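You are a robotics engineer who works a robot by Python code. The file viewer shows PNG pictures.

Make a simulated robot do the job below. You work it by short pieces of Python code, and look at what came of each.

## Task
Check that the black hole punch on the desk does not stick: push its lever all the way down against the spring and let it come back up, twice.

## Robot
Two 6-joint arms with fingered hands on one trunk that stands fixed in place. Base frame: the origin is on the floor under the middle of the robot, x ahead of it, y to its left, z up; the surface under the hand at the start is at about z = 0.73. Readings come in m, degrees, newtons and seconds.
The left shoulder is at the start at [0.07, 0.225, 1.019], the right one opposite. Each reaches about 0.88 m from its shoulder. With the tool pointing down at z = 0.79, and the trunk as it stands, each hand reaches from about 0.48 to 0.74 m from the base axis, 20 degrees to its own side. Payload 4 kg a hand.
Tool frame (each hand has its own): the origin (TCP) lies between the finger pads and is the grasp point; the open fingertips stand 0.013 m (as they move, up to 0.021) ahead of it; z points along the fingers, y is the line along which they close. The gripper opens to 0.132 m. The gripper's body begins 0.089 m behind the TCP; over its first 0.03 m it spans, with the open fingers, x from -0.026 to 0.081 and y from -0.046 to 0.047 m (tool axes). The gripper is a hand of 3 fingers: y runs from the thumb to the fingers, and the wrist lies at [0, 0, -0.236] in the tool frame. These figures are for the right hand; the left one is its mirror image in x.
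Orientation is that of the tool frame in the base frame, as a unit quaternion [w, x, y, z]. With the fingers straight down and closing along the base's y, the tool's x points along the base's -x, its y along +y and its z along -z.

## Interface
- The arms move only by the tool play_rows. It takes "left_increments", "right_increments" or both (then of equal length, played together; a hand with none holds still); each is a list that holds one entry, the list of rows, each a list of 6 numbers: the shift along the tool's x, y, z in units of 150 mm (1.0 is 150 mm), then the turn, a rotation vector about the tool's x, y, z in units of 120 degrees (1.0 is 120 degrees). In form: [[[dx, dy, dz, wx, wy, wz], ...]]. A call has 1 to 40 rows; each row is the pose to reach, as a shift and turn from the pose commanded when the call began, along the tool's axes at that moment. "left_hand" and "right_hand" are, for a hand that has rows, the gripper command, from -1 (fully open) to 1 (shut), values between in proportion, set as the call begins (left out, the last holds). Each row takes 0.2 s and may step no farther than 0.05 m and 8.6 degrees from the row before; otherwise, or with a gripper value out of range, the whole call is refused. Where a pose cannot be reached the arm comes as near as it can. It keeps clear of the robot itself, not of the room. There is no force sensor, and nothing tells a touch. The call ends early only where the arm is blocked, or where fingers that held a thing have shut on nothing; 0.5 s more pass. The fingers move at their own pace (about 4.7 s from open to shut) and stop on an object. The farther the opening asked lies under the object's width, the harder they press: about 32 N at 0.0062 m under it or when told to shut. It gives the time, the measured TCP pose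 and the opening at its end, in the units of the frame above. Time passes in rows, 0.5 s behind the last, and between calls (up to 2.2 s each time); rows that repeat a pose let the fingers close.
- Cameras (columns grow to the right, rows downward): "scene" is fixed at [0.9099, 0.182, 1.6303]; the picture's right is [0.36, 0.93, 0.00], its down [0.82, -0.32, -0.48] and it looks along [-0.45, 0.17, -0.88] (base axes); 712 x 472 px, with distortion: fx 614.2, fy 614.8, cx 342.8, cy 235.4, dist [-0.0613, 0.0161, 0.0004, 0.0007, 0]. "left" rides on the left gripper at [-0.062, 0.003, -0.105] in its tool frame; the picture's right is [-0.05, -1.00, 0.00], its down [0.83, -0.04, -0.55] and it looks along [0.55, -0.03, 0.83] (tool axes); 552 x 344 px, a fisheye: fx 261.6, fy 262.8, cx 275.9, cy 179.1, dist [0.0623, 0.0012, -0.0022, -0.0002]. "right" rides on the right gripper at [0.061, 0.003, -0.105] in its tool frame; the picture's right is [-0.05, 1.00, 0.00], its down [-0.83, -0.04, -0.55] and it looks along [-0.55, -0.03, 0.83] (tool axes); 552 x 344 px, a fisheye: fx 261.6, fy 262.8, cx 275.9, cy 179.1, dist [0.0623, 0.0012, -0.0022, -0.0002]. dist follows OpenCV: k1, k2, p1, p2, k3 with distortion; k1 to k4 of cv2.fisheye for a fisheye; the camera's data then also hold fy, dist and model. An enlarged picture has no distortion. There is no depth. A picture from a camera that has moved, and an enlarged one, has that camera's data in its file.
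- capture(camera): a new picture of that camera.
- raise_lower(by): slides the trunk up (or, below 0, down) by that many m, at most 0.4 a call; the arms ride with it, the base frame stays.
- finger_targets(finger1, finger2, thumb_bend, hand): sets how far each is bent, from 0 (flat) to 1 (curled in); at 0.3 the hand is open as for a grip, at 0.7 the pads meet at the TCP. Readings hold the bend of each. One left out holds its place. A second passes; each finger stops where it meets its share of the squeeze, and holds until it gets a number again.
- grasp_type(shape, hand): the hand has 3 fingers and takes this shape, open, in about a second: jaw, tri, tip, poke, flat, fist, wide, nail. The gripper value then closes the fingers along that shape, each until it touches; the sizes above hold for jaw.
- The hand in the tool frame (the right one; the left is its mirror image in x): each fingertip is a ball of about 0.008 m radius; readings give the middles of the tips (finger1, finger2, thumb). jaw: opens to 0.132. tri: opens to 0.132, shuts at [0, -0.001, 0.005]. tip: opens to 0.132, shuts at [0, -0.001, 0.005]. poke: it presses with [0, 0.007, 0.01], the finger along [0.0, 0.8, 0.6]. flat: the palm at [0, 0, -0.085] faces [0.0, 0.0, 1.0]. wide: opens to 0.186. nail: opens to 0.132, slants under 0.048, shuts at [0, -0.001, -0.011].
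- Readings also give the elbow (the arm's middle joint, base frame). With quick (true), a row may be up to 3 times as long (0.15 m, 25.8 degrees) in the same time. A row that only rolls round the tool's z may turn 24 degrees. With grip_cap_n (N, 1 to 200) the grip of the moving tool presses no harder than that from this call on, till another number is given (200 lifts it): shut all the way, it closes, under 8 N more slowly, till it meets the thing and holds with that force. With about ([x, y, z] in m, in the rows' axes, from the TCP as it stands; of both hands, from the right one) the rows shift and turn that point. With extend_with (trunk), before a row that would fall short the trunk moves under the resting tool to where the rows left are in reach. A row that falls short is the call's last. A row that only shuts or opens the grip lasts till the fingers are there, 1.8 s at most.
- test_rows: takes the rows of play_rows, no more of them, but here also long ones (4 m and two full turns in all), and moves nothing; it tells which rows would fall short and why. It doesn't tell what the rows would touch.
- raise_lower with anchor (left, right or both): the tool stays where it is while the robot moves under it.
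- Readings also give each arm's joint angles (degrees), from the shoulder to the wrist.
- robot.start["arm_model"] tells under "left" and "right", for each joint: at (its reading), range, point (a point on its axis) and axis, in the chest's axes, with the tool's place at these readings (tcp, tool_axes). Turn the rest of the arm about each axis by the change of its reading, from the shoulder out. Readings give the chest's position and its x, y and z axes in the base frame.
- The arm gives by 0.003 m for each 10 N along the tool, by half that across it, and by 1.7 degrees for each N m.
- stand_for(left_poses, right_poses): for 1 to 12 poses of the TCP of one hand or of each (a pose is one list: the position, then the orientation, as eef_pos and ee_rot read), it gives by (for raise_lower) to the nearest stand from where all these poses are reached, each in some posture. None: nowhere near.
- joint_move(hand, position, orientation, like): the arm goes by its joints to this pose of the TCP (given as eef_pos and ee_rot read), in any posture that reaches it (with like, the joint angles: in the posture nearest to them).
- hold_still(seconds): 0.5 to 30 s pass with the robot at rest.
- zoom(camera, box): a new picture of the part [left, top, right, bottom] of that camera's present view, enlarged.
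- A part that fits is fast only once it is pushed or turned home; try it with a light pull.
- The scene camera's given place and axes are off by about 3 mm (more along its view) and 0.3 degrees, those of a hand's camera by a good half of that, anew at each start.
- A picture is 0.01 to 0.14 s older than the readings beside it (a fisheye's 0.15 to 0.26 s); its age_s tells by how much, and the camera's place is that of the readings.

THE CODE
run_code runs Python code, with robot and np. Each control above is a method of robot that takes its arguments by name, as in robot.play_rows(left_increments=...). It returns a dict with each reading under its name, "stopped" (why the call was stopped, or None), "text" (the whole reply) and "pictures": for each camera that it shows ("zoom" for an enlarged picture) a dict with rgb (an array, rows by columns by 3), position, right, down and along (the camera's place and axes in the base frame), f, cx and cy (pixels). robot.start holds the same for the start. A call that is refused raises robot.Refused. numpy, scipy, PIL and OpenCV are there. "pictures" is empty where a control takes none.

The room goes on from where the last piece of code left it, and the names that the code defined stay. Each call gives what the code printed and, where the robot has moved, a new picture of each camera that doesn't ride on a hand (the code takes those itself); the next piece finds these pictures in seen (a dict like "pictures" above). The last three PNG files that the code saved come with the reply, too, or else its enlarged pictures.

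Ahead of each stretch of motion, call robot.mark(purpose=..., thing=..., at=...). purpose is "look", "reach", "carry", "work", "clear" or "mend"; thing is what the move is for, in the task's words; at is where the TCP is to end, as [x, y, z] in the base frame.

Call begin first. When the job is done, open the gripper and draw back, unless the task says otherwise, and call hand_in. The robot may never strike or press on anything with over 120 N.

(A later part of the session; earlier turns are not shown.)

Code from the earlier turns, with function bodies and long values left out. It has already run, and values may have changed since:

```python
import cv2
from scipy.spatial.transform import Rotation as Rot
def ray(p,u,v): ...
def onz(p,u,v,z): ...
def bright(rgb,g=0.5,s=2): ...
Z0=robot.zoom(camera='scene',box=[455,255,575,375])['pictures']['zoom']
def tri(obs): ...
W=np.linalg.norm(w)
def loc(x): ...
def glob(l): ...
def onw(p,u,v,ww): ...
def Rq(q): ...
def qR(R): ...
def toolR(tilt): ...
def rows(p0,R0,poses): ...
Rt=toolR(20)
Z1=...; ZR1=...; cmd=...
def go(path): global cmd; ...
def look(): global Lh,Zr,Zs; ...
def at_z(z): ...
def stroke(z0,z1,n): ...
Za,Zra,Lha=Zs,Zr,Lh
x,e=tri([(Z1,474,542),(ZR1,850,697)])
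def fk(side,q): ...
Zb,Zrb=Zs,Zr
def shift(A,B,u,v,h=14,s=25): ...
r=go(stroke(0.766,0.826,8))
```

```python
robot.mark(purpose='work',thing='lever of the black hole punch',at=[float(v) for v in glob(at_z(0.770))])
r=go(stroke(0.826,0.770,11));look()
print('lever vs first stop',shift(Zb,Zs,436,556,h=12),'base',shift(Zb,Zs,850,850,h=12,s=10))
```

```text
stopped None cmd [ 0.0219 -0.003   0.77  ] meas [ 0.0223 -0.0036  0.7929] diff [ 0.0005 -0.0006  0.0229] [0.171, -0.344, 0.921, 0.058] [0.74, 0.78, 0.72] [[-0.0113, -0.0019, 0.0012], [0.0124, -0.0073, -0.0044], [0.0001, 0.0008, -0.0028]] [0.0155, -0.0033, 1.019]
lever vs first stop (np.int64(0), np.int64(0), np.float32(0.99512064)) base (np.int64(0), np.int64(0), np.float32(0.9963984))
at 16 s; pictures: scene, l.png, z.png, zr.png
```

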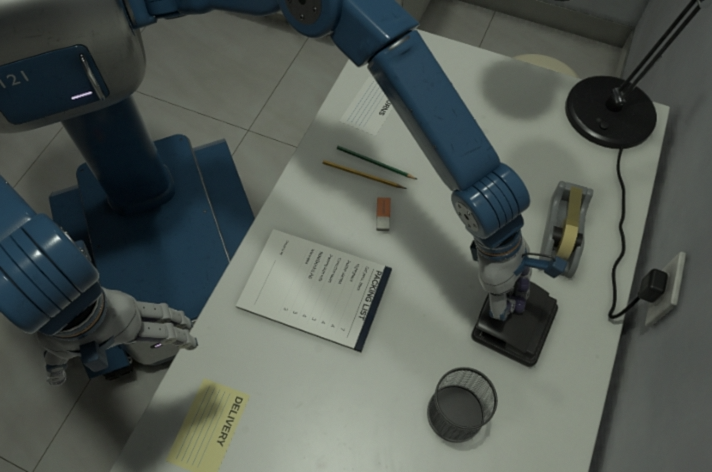

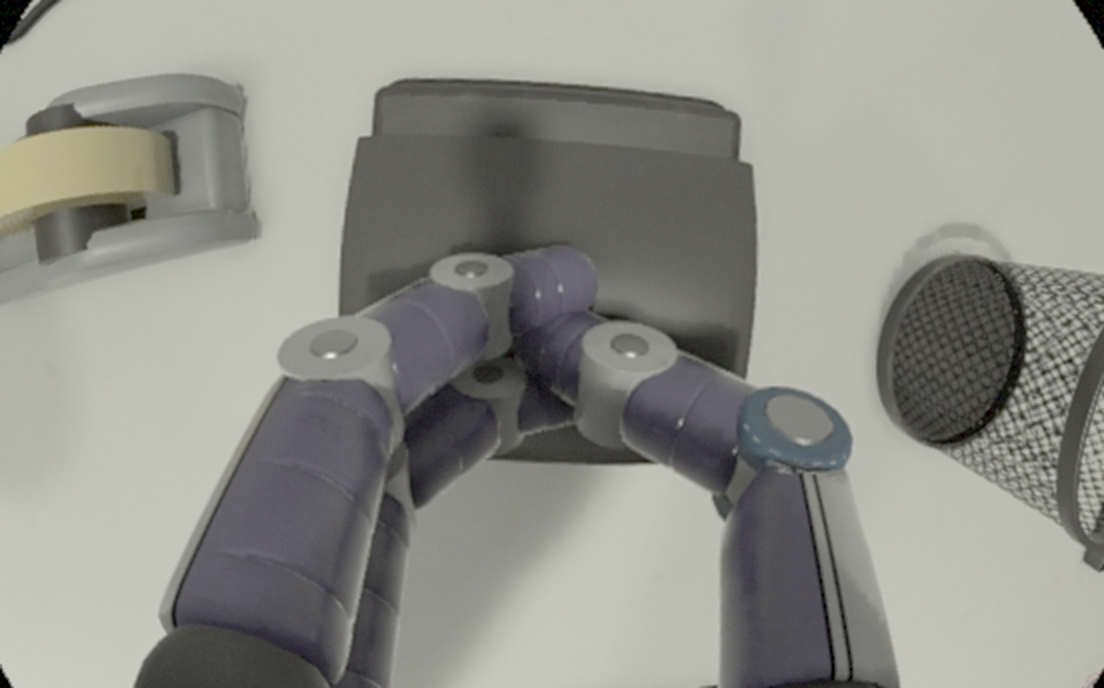

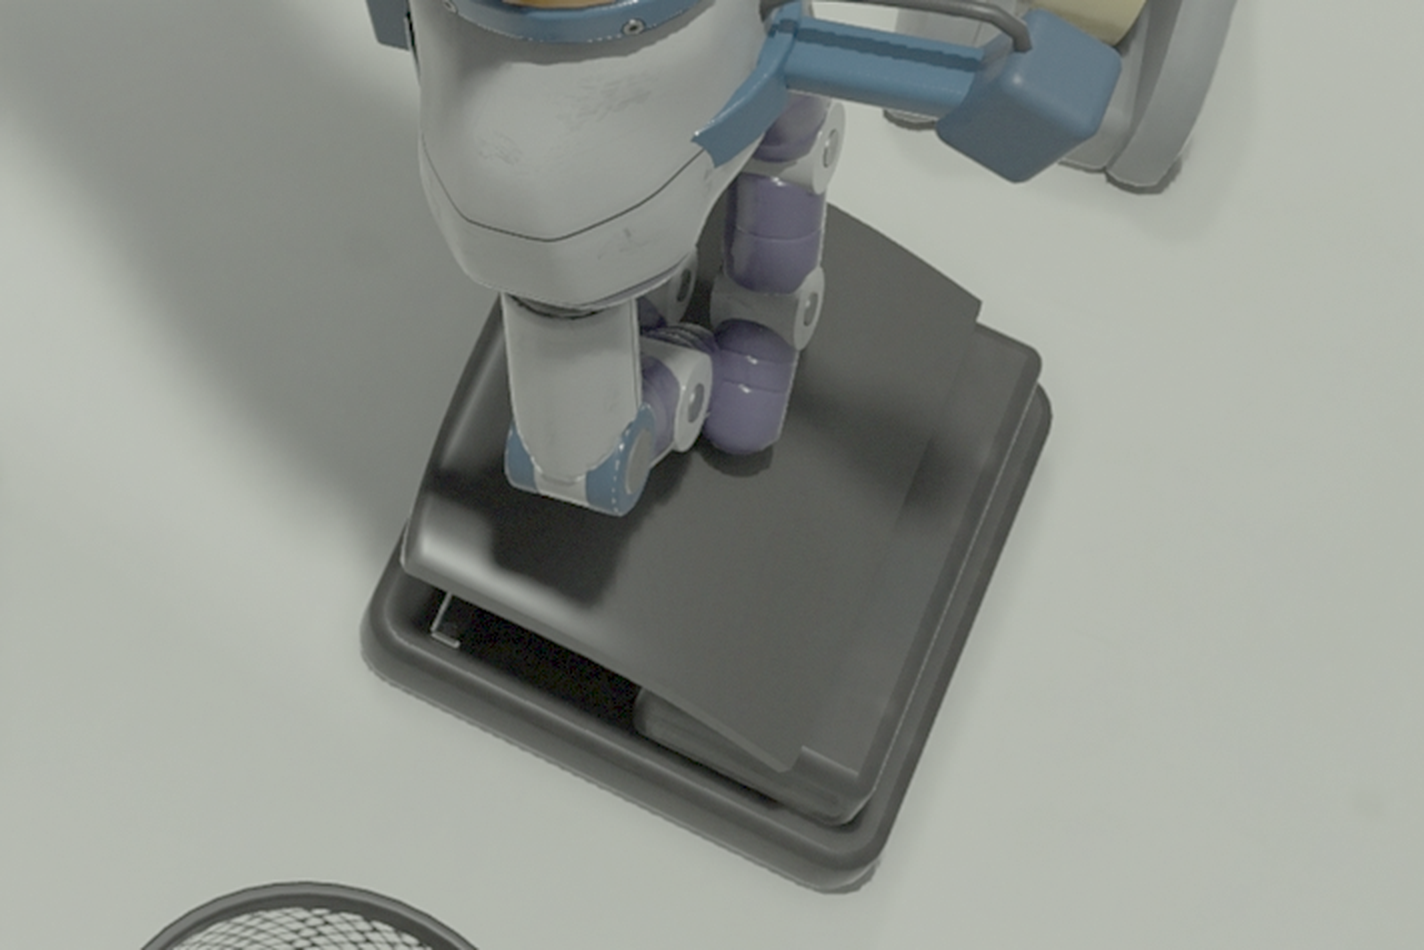

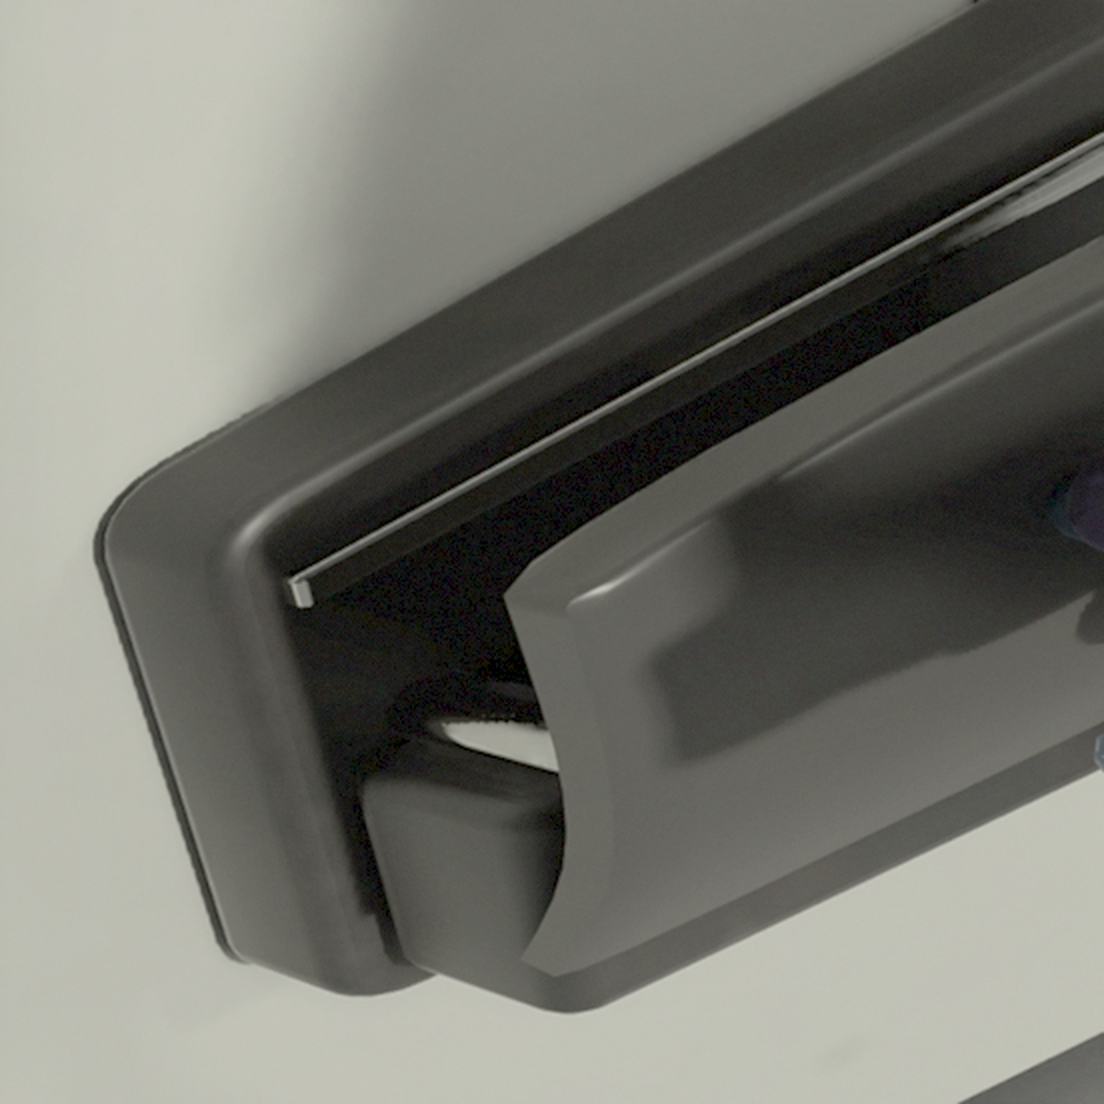

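```python
robot.mark(purpose='work',thing='lever of the black hole punch',at=[float(v) for v in glob(at_z(0.832))])
r=go(stroke(0.770,0.832,8))
if r['stopped'] is None:
    a=at_z(0.832);e=np.array([-0.06,-0.03,0.96]);c_=a+[0,0,0.09]
    path=[]
    for i in range(1,15):
        t=i/14;s=t*t*(3-2*t);path.append((1-s)**2*a+2*s*(1-s)*c_+s*s*e)
    robot.mark(purpose='clear',thing='black hole punch',at=[float(v) for v in glob(e)])
    r=robot.play_rows(left_increments=rows(cmd,Rt,[(glob(l),Rt) for l in path]),left_hand=-1.0);cmd=glob(e);print(r['text'])
look()
print('lever vs start',shift(Z0,Zs,478,535,h=12),'base',shift(Z0,Zs,850,850,h=12,s=10))
```

```text
stopped None cmd [ 0.034 -0.003  0.832] meas [ 0.0329 -0.0007  0.833 ] diff [-0.0011  0.0023  0.001 ] [0.161, -0.344, 0.923, 0.061] [0.73, 0.77, 0.75] [[-0.012, -0.0001, 0.0041], [0.0119, -0.0055, -0.0005], [0.0001, 0.0003, -0.0008]] [0.0199, -0.0005, 1.0195]
t: 21.8
left_eef_pos: [0.6335, 0.4639, 0.9598]
left_ee_rot: [0.162, -0.344, 0.923, 0.062]
left_width: 0.132
left_shape: jaw
left_bend: [0.29, 0.29, 0.3]
left_fingertips: [[-0.0118, 0.0724, 0.0082], [0.0119, 0.0737, 0.0048], [0.0004, -0.0755, 0.0032]]
left_joint angles: [150.2, 25.5, 0.0, 75.5, -36.3, -56.4, 130.2]
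left_elbow: [0.2407, 0.3652, 1.2599]
right_eef_pos: [0.628, 0.0284, 0.9727]
right_ee_rot: [-0.032, 0.009, 0.999, -0.013]
right_width: 0.1321
right_shape: jaw
right_bend: [0.3, 0.3, 0.3]
right_fingertips: [[0.0118, 0.075, 0.0053], [-0.0125, 0.0747, 0.0058], [-0.0008, -0.0755, 0.0046]]
right_joint angles: [110.7, -23.9, 0.0, 1.0, 8.5, -111.0, -63.9]
right_elbow: [0.3579, -0.0931, 1.0983]
left joints allow a turn about the tool's z of: [300.0, -40.0]
trunk travel left (down, up): [-0.552, 0.288]
chest position: [0.0199, -0.0003, 1.0195]
chest axes: [[0.9998, 0.0, -0.0193], [0.0, 1.0, -0.0001], [0.0193, 0.0001, 0.9998]]
lever vs start (np.int64(-1), np.int64(0), np.float32(0.9572374)) base (np.int64(-1), np.int64(0), np.float32(0.993133))
at 22 s; pictures: scene, l.png, z.png, zr.png
```

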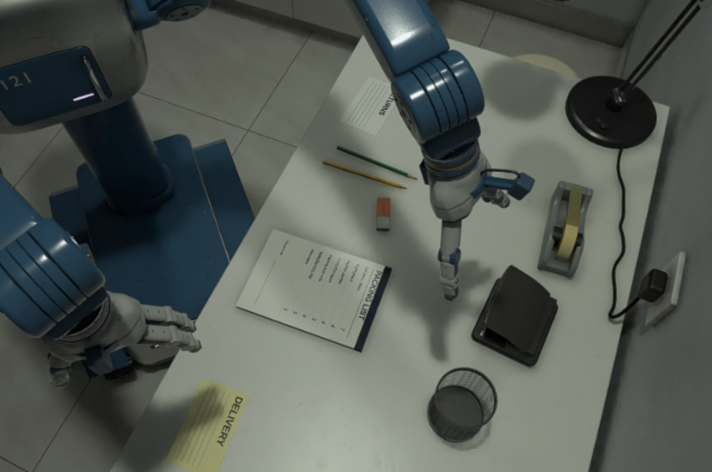

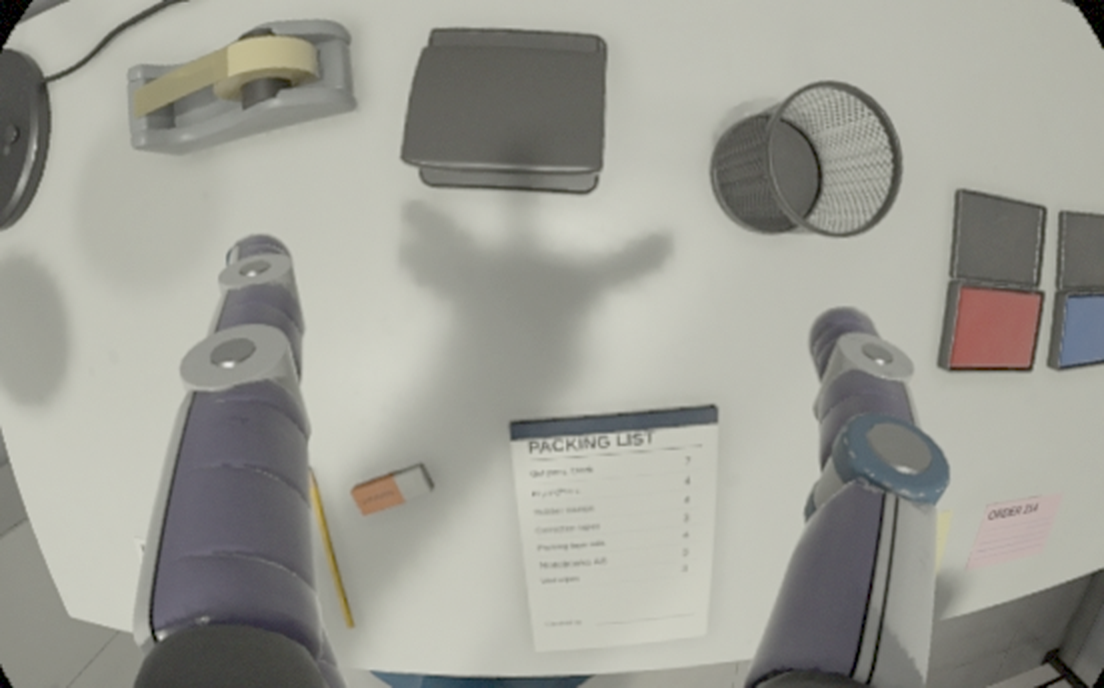

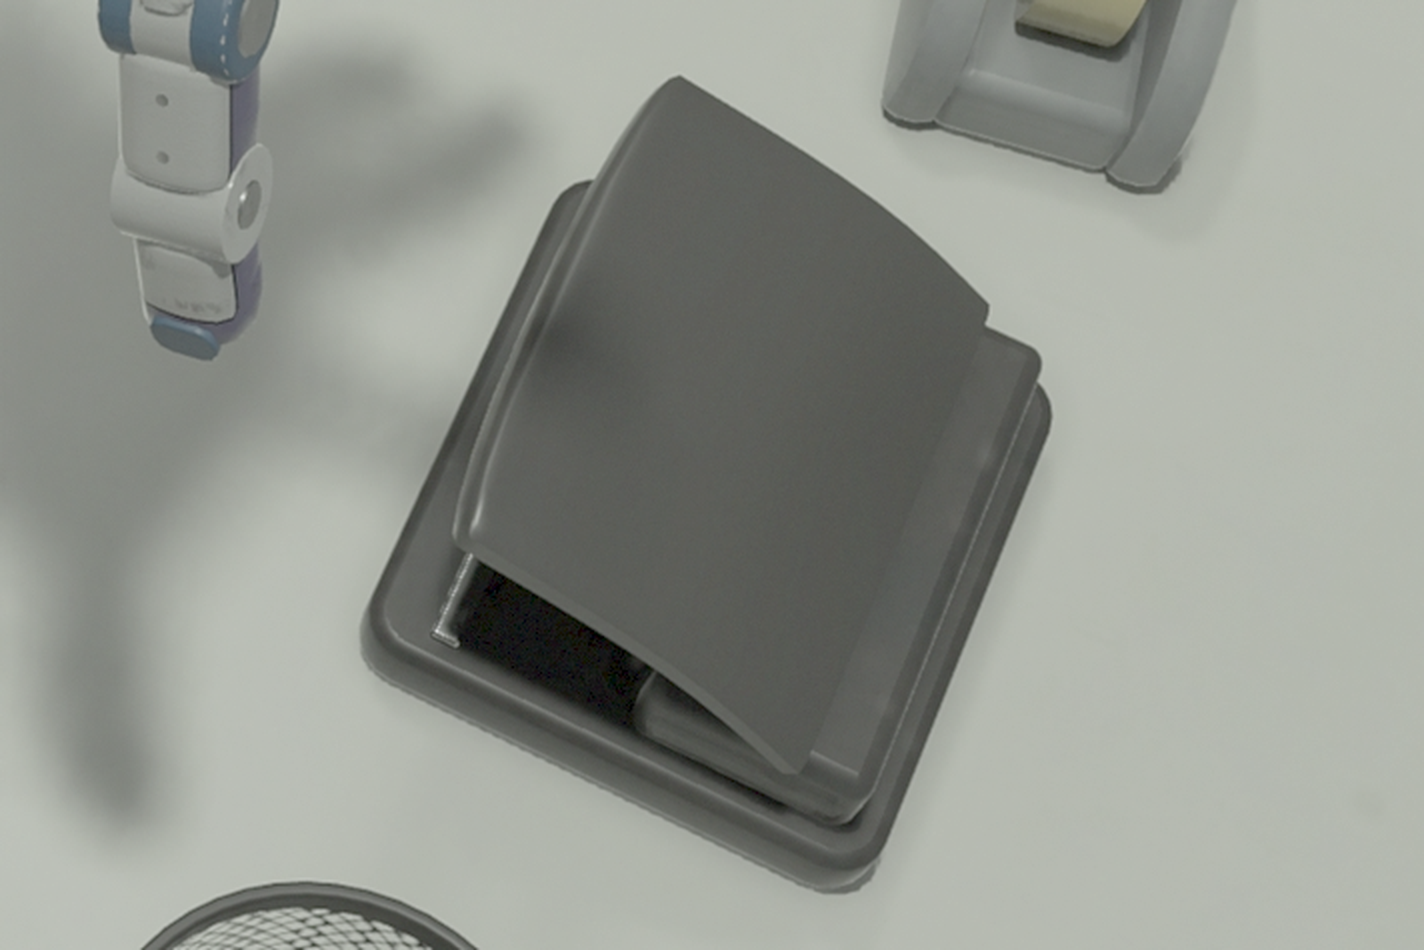

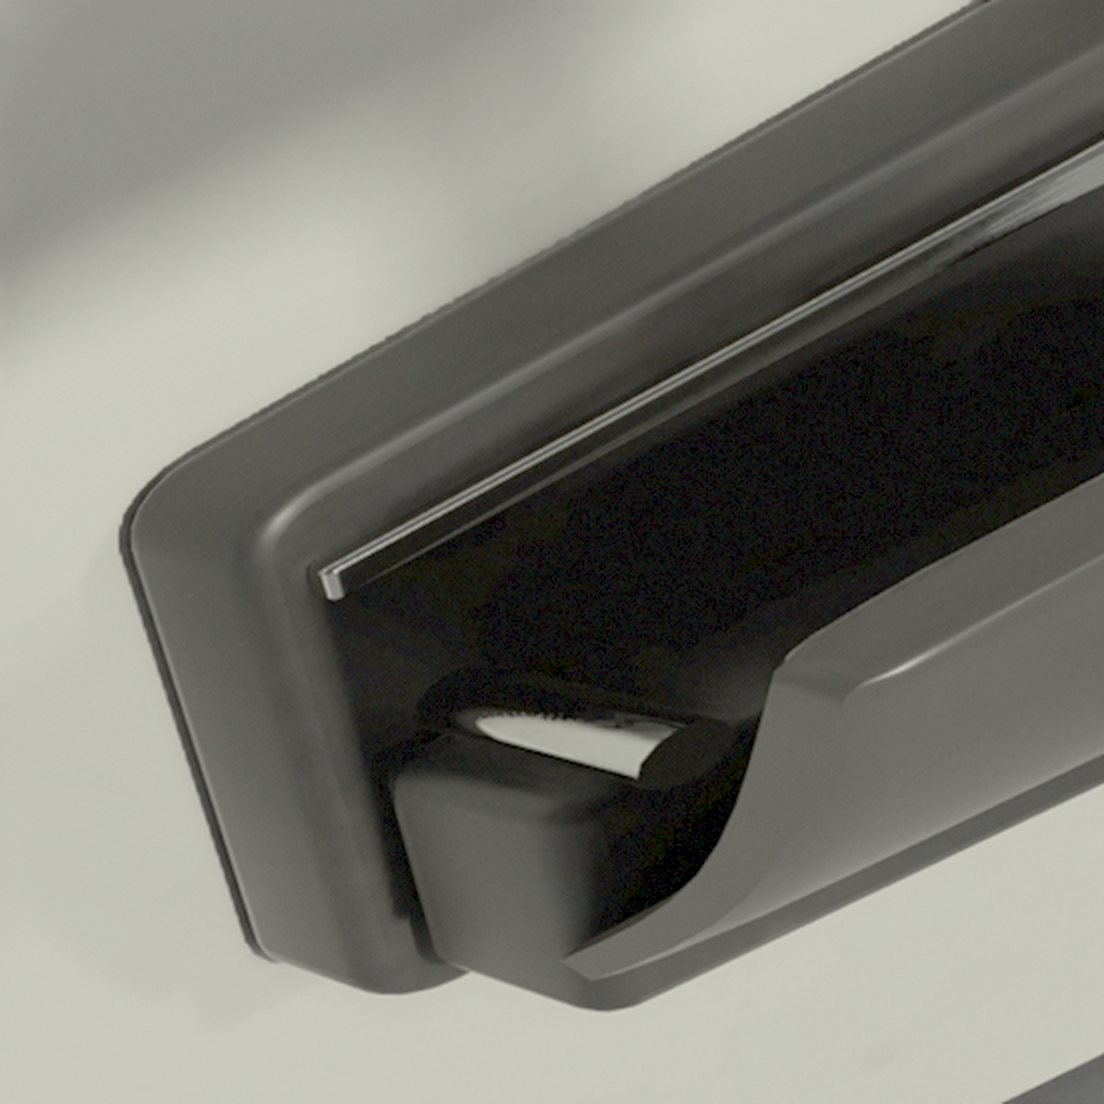

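Request:
hand_in()

```text
Handed in.
```

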